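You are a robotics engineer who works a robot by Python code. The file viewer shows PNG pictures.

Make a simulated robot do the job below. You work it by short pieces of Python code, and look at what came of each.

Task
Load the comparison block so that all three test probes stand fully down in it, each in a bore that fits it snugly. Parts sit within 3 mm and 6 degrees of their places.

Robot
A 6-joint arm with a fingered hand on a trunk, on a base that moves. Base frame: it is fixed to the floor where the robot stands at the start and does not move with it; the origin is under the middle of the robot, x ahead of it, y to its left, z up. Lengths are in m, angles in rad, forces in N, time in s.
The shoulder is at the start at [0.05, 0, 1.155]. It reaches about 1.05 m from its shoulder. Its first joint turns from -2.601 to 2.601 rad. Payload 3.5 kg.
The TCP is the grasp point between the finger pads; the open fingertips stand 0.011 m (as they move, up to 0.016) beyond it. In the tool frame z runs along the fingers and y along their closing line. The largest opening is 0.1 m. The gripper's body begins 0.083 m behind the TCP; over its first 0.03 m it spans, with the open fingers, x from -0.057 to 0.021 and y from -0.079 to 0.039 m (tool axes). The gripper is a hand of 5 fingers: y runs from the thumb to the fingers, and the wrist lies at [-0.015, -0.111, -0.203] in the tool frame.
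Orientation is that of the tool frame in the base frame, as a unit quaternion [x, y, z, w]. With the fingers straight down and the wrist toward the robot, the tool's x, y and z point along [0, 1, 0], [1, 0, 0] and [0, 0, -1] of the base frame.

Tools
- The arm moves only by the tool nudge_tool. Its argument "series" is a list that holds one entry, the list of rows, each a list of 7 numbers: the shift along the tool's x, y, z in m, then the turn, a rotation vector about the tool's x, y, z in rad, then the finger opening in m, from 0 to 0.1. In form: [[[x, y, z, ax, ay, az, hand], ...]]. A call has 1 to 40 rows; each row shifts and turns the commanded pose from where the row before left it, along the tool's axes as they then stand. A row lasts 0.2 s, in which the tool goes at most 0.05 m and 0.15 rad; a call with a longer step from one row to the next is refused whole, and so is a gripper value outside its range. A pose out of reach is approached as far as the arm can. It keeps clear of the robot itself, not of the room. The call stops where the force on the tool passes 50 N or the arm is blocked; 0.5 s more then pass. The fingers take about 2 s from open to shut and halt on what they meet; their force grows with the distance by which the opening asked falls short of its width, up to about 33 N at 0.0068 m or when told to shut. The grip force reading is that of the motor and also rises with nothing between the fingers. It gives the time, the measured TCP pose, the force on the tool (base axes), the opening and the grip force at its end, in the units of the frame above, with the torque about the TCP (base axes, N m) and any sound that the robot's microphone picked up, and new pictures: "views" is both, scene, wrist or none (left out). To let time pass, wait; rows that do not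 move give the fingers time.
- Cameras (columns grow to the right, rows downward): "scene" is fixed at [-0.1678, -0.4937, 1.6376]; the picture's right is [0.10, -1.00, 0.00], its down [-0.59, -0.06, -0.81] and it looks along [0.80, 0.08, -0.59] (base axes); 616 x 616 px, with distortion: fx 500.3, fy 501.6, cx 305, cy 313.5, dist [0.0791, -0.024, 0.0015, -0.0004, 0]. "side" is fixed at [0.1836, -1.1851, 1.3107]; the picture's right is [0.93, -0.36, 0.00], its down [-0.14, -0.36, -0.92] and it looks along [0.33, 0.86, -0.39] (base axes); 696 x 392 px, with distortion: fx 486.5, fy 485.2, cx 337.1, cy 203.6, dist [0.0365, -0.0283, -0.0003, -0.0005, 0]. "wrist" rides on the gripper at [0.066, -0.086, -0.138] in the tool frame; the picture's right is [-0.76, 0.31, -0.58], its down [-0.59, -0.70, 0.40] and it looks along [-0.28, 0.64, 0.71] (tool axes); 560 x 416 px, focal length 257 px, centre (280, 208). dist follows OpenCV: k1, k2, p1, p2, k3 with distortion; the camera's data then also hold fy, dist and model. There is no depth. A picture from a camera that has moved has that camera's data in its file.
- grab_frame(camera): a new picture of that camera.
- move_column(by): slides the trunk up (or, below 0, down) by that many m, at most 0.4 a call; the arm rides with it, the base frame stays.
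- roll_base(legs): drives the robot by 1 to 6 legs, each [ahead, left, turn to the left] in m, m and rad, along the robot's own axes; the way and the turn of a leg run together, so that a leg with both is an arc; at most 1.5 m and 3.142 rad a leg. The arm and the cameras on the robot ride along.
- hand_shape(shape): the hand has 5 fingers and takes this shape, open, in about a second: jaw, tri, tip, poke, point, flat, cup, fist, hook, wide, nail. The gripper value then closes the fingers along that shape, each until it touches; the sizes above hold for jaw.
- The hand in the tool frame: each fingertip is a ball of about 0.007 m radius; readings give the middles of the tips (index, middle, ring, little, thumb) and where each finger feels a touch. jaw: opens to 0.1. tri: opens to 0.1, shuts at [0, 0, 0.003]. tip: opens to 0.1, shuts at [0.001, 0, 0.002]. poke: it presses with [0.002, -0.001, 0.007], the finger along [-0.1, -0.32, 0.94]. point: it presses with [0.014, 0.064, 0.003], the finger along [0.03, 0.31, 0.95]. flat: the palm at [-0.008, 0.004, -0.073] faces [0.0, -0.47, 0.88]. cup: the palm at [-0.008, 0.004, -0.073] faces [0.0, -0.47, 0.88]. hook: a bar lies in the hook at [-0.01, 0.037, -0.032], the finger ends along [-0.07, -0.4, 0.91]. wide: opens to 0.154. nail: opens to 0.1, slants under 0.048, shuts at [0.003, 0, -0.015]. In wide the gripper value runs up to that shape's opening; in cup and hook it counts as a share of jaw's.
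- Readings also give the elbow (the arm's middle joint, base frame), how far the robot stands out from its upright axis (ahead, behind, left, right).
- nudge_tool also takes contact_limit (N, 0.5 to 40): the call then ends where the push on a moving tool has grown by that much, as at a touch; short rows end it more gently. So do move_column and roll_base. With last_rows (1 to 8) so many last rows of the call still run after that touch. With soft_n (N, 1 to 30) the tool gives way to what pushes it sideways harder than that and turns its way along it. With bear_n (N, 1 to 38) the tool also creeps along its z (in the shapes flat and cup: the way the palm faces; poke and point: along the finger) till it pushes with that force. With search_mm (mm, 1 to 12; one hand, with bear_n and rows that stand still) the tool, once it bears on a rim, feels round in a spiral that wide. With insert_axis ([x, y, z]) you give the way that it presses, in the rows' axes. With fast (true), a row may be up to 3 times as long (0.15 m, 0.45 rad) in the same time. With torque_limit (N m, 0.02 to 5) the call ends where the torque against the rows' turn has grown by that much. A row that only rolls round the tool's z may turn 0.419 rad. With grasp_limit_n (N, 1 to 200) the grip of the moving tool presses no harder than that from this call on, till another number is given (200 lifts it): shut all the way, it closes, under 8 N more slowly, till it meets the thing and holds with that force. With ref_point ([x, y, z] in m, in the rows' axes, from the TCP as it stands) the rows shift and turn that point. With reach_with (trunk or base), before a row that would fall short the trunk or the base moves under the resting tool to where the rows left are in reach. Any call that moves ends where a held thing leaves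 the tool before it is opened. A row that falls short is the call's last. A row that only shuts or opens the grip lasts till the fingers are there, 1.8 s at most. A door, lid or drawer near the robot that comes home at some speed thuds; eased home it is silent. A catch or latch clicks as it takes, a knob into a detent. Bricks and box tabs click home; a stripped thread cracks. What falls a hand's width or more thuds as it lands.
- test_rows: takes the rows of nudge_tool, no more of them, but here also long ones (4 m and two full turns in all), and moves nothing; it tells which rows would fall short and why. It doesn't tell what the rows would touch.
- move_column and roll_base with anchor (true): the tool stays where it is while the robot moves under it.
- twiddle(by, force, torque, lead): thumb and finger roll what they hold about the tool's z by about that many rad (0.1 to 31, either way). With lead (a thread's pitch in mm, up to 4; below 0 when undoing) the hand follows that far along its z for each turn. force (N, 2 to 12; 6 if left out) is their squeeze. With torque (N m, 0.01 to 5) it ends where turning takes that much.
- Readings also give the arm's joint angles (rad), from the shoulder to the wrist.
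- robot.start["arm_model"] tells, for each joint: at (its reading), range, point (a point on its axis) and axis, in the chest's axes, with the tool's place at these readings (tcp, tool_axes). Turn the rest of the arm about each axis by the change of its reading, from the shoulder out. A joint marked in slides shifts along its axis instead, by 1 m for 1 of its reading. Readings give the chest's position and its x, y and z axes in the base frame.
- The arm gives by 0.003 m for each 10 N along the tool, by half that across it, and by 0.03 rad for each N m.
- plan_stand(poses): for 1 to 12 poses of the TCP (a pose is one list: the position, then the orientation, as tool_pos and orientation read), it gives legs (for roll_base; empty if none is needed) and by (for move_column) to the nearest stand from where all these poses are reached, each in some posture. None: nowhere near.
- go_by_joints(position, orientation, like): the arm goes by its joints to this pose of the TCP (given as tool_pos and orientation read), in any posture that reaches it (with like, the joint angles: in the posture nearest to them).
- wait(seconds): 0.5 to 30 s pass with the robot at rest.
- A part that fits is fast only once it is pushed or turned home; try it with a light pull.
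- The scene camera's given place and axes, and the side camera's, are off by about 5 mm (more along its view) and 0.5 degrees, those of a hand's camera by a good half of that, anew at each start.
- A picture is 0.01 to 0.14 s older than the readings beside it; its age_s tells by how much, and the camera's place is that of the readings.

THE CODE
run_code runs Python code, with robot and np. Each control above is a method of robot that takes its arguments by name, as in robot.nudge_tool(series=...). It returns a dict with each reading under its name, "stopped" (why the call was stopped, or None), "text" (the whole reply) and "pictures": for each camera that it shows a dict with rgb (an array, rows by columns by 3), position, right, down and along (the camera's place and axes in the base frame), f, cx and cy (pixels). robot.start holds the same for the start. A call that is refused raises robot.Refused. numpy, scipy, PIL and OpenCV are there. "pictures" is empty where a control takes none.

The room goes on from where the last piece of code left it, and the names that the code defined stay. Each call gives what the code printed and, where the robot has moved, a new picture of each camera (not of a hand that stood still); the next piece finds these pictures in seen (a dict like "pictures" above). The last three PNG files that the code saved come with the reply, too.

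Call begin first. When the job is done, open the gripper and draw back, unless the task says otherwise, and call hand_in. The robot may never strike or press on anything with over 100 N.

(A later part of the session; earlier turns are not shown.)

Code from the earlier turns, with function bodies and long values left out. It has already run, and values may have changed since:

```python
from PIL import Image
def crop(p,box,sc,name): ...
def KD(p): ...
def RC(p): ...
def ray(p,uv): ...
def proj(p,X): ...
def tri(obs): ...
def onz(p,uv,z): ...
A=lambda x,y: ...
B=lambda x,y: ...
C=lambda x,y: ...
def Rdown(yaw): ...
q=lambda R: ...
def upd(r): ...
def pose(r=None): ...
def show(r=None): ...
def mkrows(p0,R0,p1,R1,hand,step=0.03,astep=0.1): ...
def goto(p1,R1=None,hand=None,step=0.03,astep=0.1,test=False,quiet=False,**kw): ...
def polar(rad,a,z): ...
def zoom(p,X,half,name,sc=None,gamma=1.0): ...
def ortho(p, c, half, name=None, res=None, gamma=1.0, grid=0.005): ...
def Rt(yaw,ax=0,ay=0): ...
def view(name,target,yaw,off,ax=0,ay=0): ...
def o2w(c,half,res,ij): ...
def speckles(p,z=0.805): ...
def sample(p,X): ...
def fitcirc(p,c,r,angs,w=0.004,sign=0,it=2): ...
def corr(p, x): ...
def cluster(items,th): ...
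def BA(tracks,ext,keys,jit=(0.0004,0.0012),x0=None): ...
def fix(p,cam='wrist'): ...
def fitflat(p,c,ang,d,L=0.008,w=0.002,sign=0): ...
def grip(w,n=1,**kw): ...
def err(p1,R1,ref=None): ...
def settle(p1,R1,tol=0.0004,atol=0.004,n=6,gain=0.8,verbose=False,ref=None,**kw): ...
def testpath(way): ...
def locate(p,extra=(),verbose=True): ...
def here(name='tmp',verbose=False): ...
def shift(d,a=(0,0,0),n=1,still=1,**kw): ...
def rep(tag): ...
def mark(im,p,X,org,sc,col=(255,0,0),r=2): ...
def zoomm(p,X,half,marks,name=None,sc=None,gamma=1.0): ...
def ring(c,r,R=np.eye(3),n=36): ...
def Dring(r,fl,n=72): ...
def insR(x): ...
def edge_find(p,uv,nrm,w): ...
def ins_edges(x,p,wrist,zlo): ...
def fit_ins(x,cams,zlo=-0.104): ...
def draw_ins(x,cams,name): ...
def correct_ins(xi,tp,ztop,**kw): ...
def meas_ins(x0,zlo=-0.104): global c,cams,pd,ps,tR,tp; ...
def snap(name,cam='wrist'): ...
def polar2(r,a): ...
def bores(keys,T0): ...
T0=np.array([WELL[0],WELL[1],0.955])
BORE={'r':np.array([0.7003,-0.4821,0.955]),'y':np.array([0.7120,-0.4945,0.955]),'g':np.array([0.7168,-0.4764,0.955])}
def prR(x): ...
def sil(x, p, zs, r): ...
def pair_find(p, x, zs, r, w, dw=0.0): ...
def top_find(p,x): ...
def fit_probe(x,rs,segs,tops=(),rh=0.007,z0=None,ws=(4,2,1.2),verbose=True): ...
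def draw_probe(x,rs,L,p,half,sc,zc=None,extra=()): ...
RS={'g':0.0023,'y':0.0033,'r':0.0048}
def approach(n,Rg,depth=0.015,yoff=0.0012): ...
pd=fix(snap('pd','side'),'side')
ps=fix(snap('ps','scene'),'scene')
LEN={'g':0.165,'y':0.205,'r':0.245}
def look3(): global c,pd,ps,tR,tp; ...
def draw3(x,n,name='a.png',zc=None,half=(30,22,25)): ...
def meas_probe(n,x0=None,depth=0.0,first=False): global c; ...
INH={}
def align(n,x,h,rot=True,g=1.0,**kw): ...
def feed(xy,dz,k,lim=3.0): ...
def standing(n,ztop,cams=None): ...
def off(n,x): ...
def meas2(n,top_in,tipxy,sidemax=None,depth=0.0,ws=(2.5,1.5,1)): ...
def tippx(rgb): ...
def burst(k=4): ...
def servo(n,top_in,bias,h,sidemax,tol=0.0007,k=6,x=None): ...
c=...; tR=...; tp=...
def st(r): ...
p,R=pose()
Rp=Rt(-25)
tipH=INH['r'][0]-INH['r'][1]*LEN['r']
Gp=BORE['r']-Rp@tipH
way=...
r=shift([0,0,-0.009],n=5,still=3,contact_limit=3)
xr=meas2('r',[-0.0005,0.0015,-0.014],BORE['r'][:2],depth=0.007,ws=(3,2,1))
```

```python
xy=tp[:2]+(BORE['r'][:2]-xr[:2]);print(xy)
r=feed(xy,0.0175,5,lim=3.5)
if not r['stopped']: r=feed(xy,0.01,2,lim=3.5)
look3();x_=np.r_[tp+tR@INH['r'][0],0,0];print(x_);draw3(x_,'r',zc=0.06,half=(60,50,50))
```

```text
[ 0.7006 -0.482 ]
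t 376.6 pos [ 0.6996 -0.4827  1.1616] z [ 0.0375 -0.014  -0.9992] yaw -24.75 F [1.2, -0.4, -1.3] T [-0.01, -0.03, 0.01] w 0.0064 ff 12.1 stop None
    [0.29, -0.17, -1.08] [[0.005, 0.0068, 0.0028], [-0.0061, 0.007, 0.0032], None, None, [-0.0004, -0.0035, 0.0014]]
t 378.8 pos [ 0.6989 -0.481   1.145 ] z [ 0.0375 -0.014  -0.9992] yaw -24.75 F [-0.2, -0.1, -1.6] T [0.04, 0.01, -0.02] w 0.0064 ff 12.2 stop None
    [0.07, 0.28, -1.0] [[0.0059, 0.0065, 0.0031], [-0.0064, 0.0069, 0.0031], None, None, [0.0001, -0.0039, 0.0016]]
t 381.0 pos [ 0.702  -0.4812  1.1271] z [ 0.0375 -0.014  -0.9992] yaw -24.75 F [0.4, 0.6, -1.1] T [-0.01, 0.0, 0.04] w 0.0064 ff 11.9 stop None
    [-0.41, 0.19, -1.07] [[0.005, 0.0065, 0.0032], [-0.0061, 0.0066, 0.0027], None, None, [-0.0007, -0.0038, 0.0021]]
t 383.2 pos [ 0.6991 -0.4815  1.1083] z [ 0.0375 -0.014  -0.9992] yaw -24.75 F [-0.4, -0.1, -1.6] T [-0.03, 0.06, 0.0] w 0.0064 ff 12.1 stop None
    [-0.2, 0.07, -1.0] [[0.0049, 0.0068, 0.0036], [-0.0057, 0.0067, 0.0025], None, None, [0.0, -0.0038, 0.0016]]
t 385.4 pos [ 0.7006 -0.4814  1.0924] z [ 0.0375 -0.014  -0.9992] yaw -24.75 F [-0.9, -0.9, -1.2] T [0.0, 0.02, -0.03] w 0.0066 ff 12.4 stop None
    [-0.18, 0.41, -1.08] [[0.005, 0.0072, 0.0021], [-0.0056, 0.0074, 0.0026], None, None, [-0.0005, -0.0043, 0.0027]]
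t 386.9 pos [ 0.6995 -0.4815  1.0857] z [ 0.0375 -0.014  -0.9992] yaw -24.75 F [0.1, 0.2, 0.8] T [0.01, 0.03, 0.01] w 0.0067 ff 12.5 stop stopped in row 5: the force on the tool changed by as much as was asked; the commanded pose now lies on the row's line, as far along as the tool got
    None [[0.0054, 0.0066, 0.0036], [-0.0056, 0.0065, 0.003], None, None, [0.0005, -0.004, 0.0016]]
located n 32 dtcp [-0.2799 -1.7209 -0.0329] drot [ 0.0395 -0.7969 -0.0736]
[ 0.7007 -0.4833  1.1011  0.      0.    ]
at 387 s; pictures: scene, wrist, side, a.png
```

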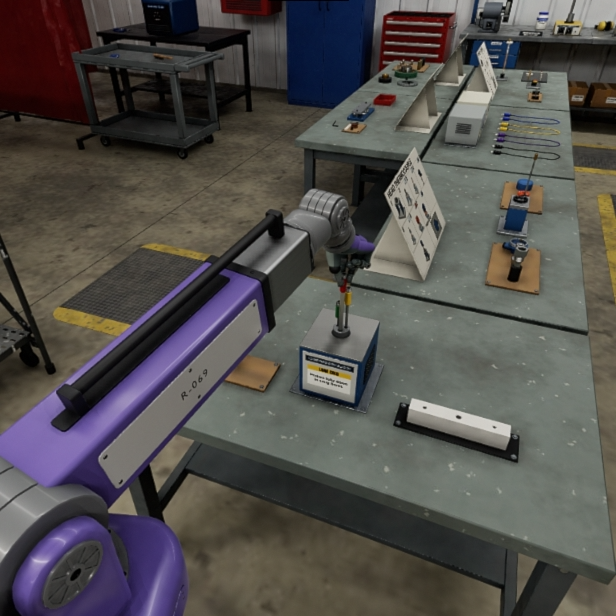

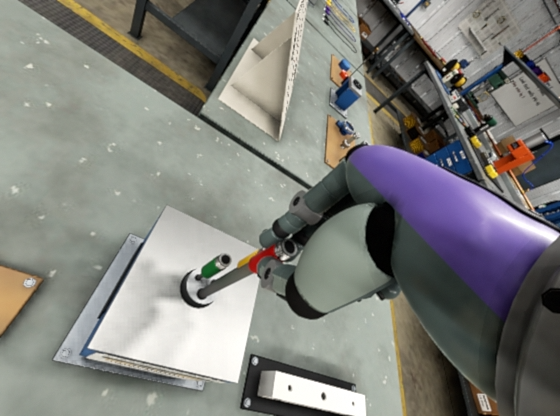

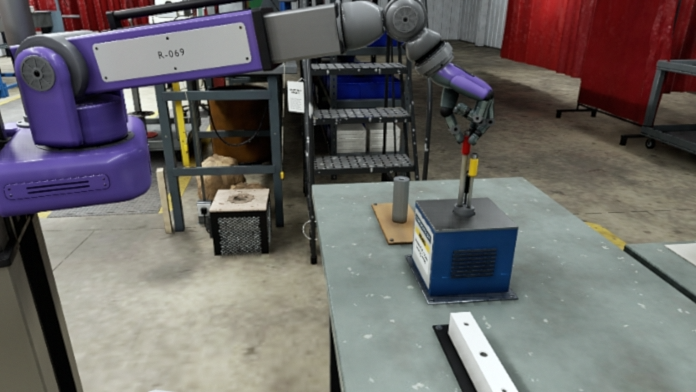

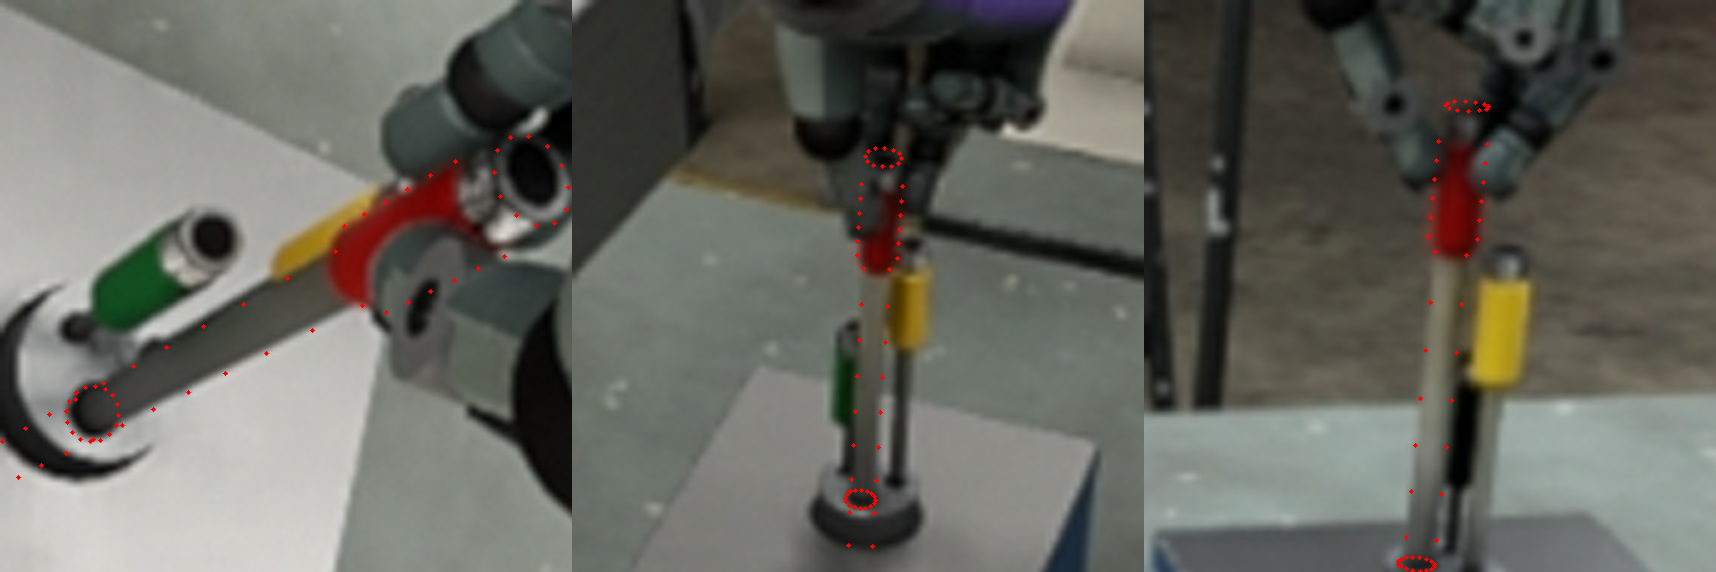

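```python
r=grip(0.035,3);st(r)
r=shift([0,0,0.06],n=6,contact_limit=3);show()
goto([0.715,-0.545,1.15],Rt(-25));upd(robot.wait(seconds=0.8));look3()
c1=c
xs={}
for n,z in (('g',1.02),('y',1.06),('r',1.10)):
    xs[n]=np.r_[BORE[n][:2],z,0,0]
def allmarks(): return [ring(x[:3],0.006,n=12) for x in xs.values()]+[ring(T0,0.0188,n=24)]
Image.fromarray(np.hstack([zoomm(p,[0.71,-0.485,1.025],h,allmarks(),sc=sc)[:840,:600] for p,h,sc in ((c,70,6),(ps,42,10),(pd,53,8))])).save('a.png')
goto([0.70,-0.44,1.17],Rt(-70));upd(robot.wait(seconds=0.8));look3();c2=c
goto([0.67,-0.52,1.17],Rt(10));upd(robot.wait(seconds=0.8));look3();c3=c
for n in xs:
    ob=[(p,top_find(p,xs[n])[0]) for p in (c1,c2,c3)];X,e=tri(ob);print(n,X,e,'depth',0.955-(X[2]-LEN[n]))
Image.fromarray(np.hstack([zoomm(p,[0.71,-0.485,1.03],75,allmarks(),sc=4) for p in (c1,c2,c3)])).save('b.png')
```

```text
0.0347 0.2 [[0.0094, 0.024, 0.0033], [-0.0088, 0.0248, 0.0033], [-0.0005, -0.0253, 0.0016]] [] [0.1, 0.2, 0.05]
t 391.7 pos [ 0.7008 -0.4823  1.1464] z [ 0.0375 -0.014  -0.9992] yaw -24.75 F [-0.2, -0.4, 0.5] T [-0.01, -0.01, -0.01] w 0.0347 ff 0.0 stop None
t 392.8 pos [ 0.7135 -0.5473  1.1492] z [ 0.0021 -0.0034 -1.    ] yaw -25.32 F [-0.2, -0.1, 0.2] T [-0.01, -0.03, 0.02] w 0.0347 ff 0.2 stop None
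located n 34 dtcp [-0.2693  1.7702  0.3748] drot [-0.0768  0.8911  0.8401]
t 395.8 pos [ 0.6997 -0.4376  1.1716] z [-0.0023  0.0016 -1.    ] yaw -69.49 F [0.4, 0.1, -0.5] T [0.0, 0.02, 0.0] w 0.0347 ff 0.0 stop None
located n 30 dtcp [-0.8401  0.0952 -0.6173] drot [0.8358 0.9205 1.1435]
t 399.8 pos [ 0.6693 -0.5203  1.1687] z [ 0.0044 -0.001  -1.    ] yaw 10.3 F [-0.7, -0.2, 0.8] T [0.0, -0.01, 0.0] w 0.0347 ff 0.0 stop None
located n 36 dtcp [-0.1962 -0.0088 -0.5047] drot [ 0.3902 -0.4026 -1.248 ]
g [ 0.7167 -0.4768  1.0191] [0.0004, 0.0005, 0.0009] depth 0.10093275160589499
y [ 0.7127 -0.4954  1.0596] [0.0004, 0.0002, 0.0004] depth 0.10039228818326618
r [ 0.7009 -0.4825  1.0997] [0.0004, 0.0002, 0.0003] depth 0.10034753422202725
at 401 s; pictures: scene, wrist, side, a.png, b.png
```

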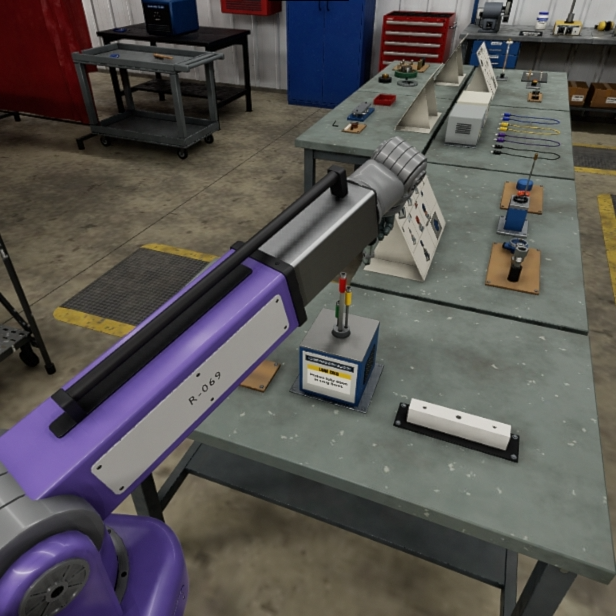

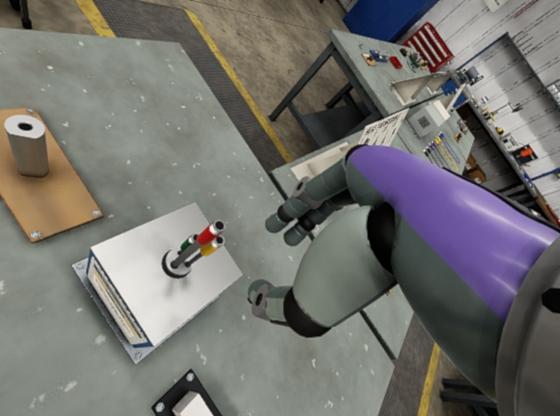

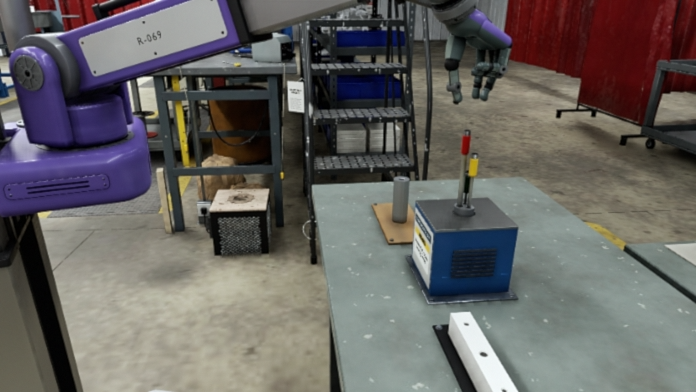

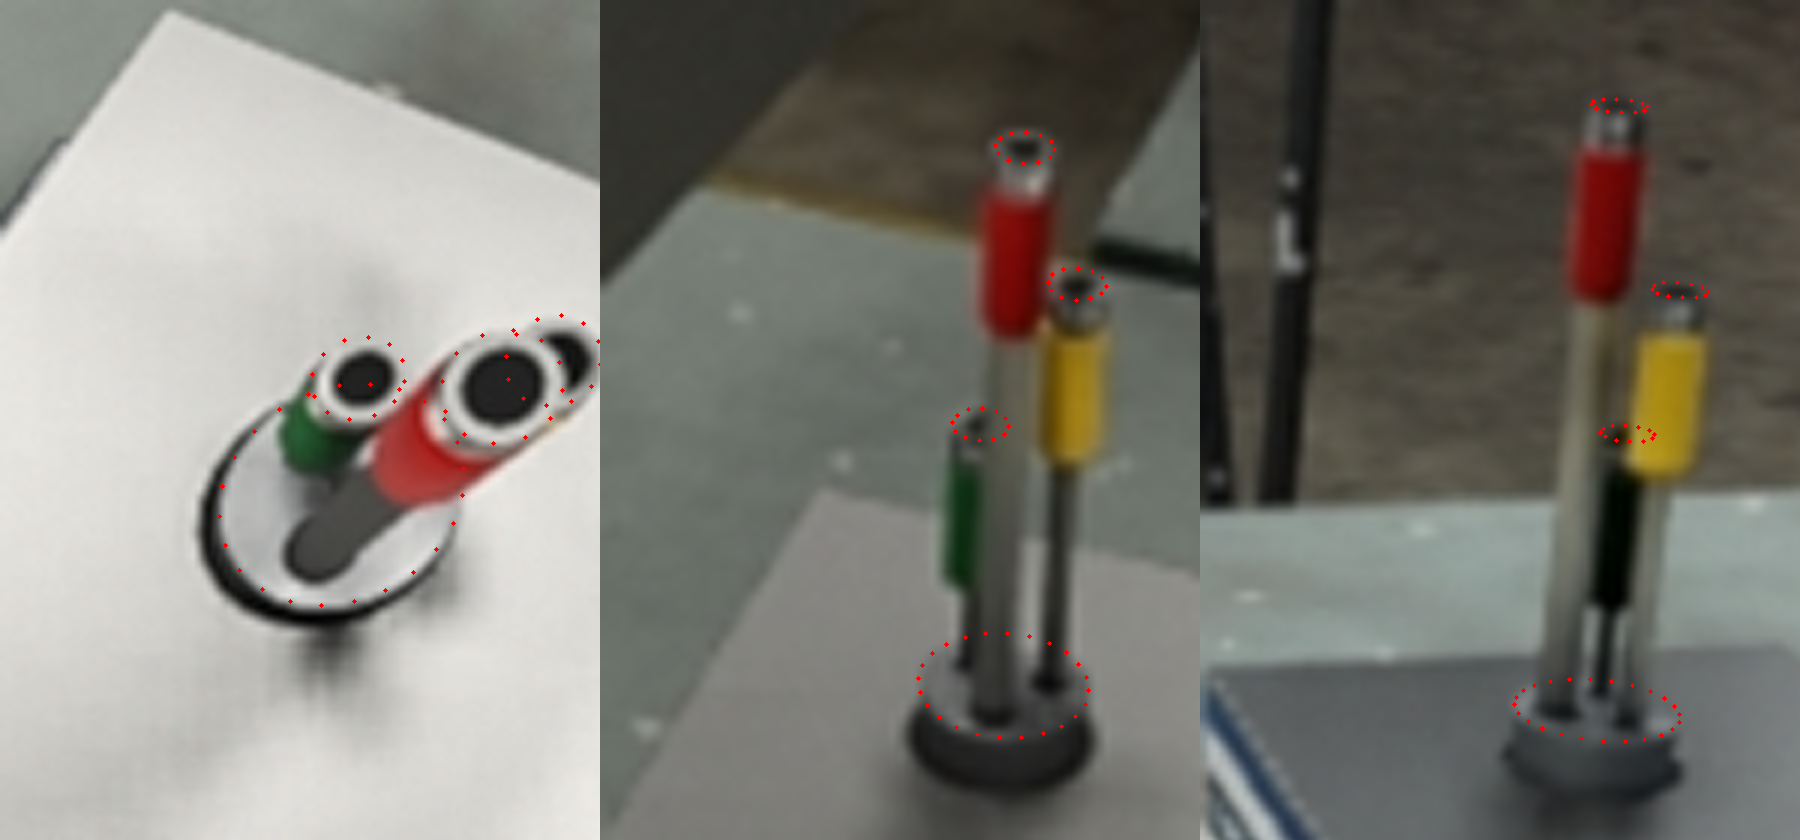

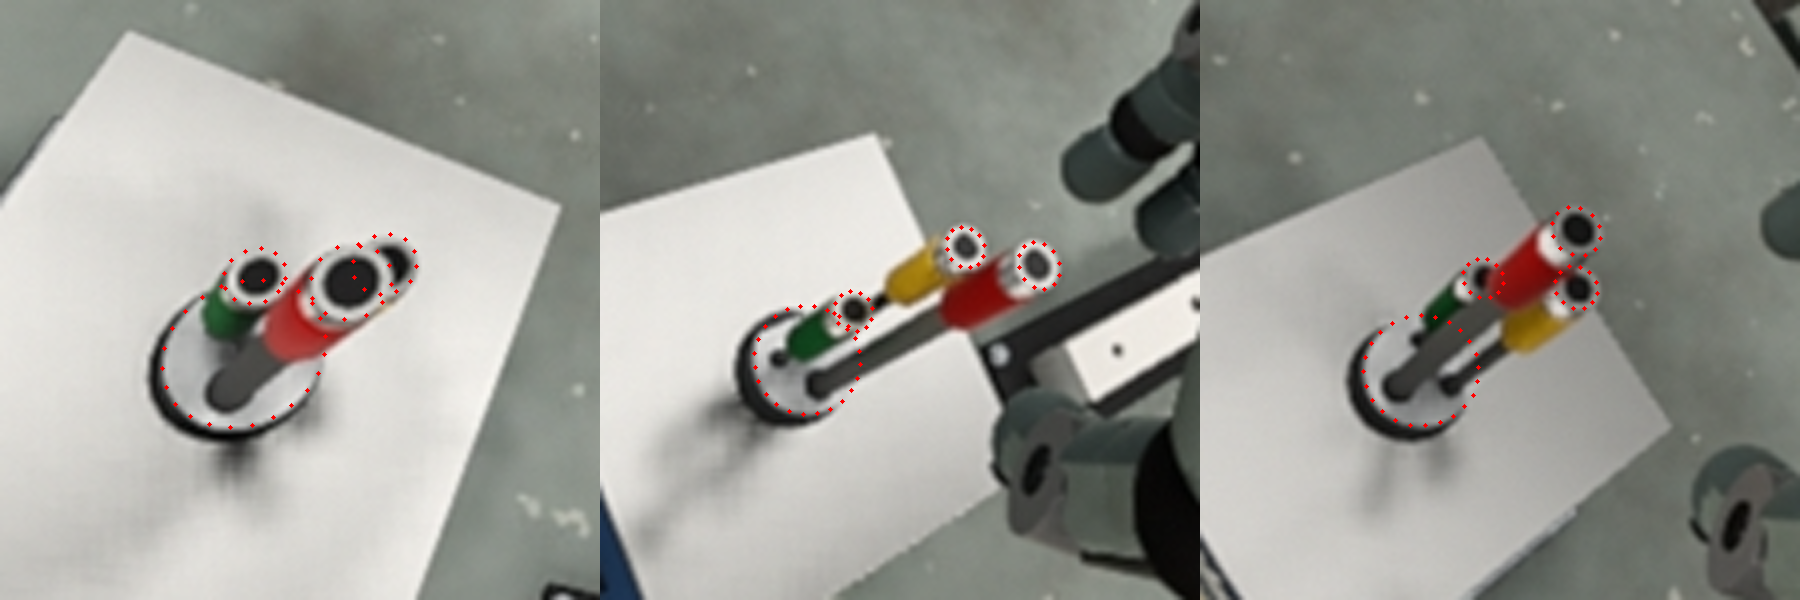

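```python
goto([0.64,-0.56,1.2],Rt(-30))
goto([0.45,-0.75,1.18],Rt(-55))
goto([0.25,-0.88,1.15],Rt(-75))
r=upd(robot.hand_shape(shape='jaw'));r=grip(0.1,3);r=upd(robot.wait(seconds=2));show()
ps=fix(snap('ps','scene'),'scene');pd=fix(snap('pd','side'),'side')
I1=np.array([0.7197,-0.2213,0.9189])
mk=allmarks()+[ring(I1,0.0188,n=24)]
Image.fromarray(np.hstack([zoomm(ps,[0.71,-0.38,0.96],100,mk,sc=4),zoomm(pd,[0.71,-0.42,0.96],100,mk,sc=4)])).save('a.png')
```

```text
t 402.4 pos [ 0.6392 -0.5615  1.201 ] z [-0.0013  0.0062 -1.    ] yaw -30.0 F [0.1, 0.5, -0.6] T [0.03, 0.02, -0.01] w 0.0347 ff 0.2 stop None
t 405.1 pos [ 0.4525 -0.7485  1.179 ] z [ 0.0018 -0.0057 -1.    ] yaw -54.83 F [-0.2, 0.7, 0.1] T [-0.02, 0.0, 0.01] w 0.0347 ff 0.0 stop None
t 407.5 pos [ 0.2483 -0.8792  1.1494] z [-0.0013  0.0099 -0.9999] yaw -74.94 F [-0.8, 0.0, -0.6] T [0.02, -0.01, 0.0] w 0.0347 ff 0.1 stop None
t 411.1 pos [ 0.2488 -0.8801  1.1483] z [-0.001   0.0079 -1.    ] yaw -74.94 F [-0.3, 0.2, 0.3] T [-0.01, -0.01, -0.01] w 0.0998 ff 0.1 stop None
at 411 s; pictures: scene, wrist, side, a.png
```

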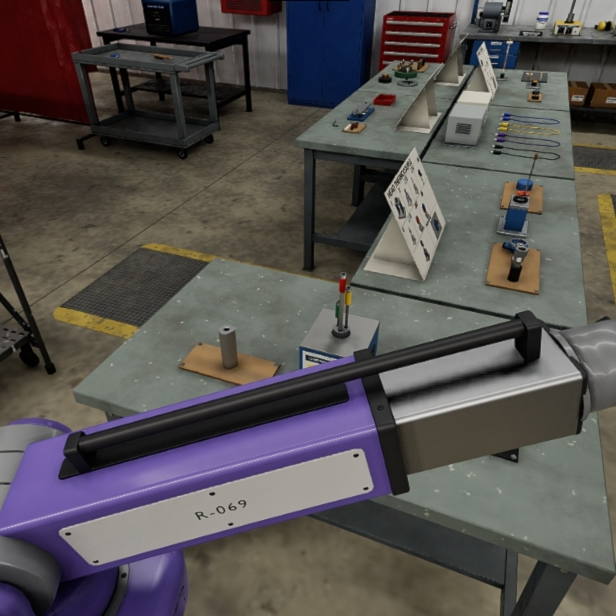

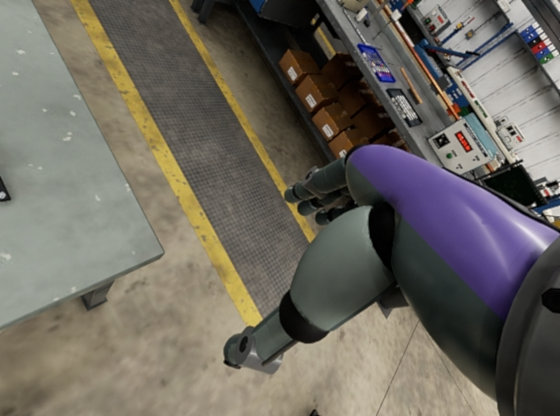

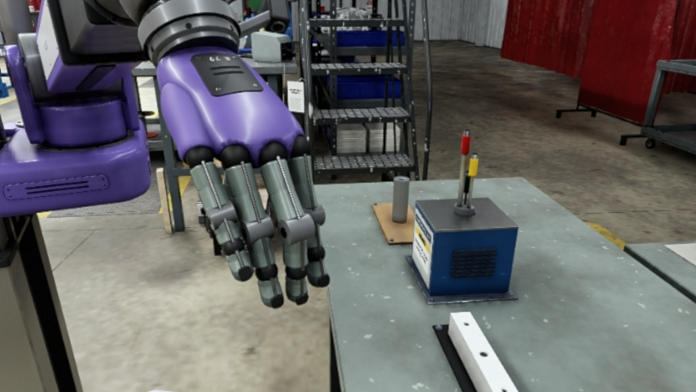

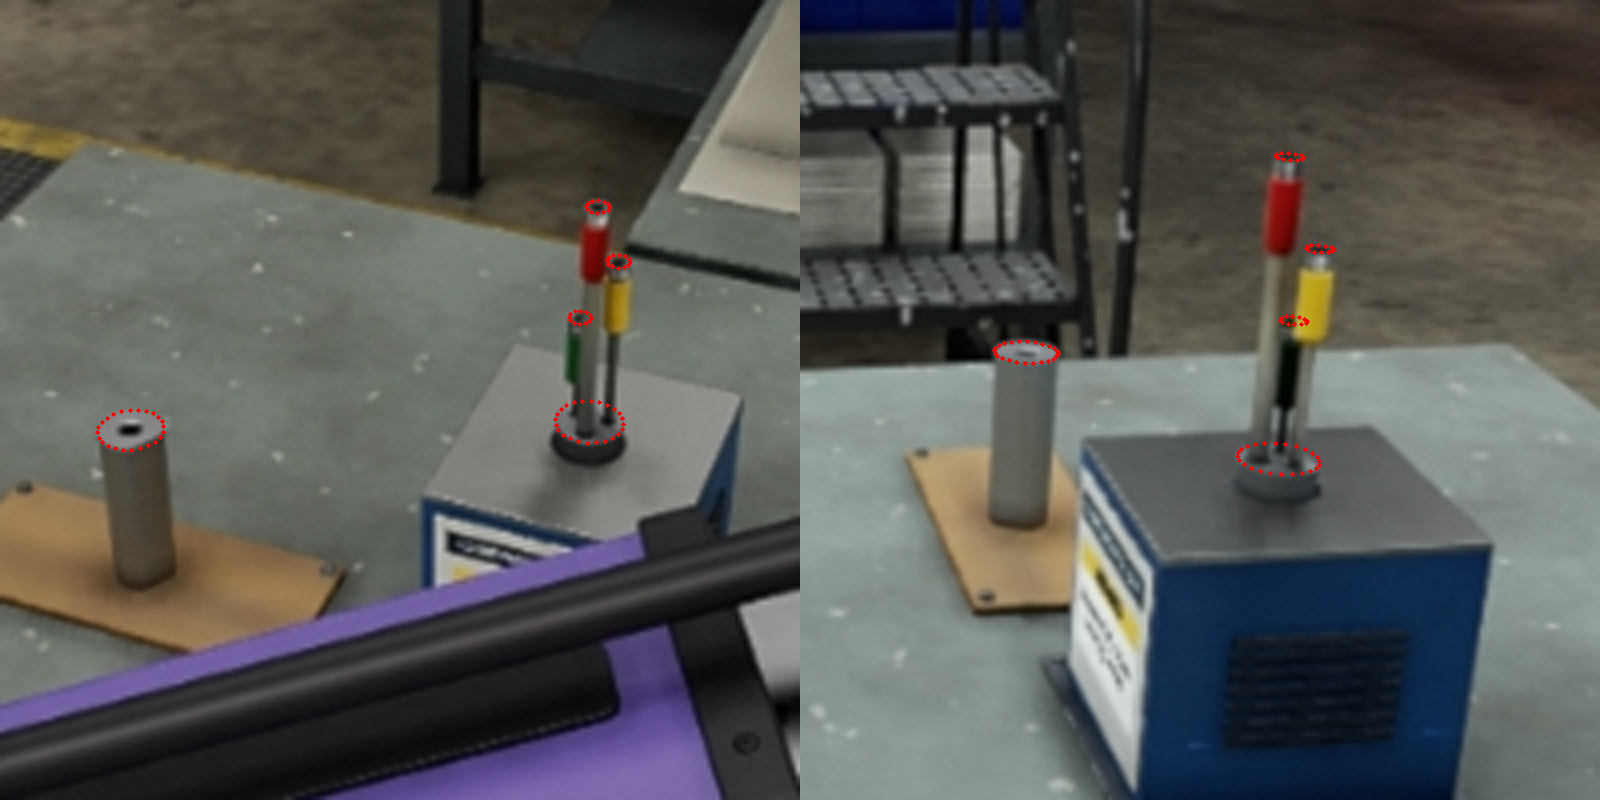

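Request:
hand_in()

```text
Handed in.
```

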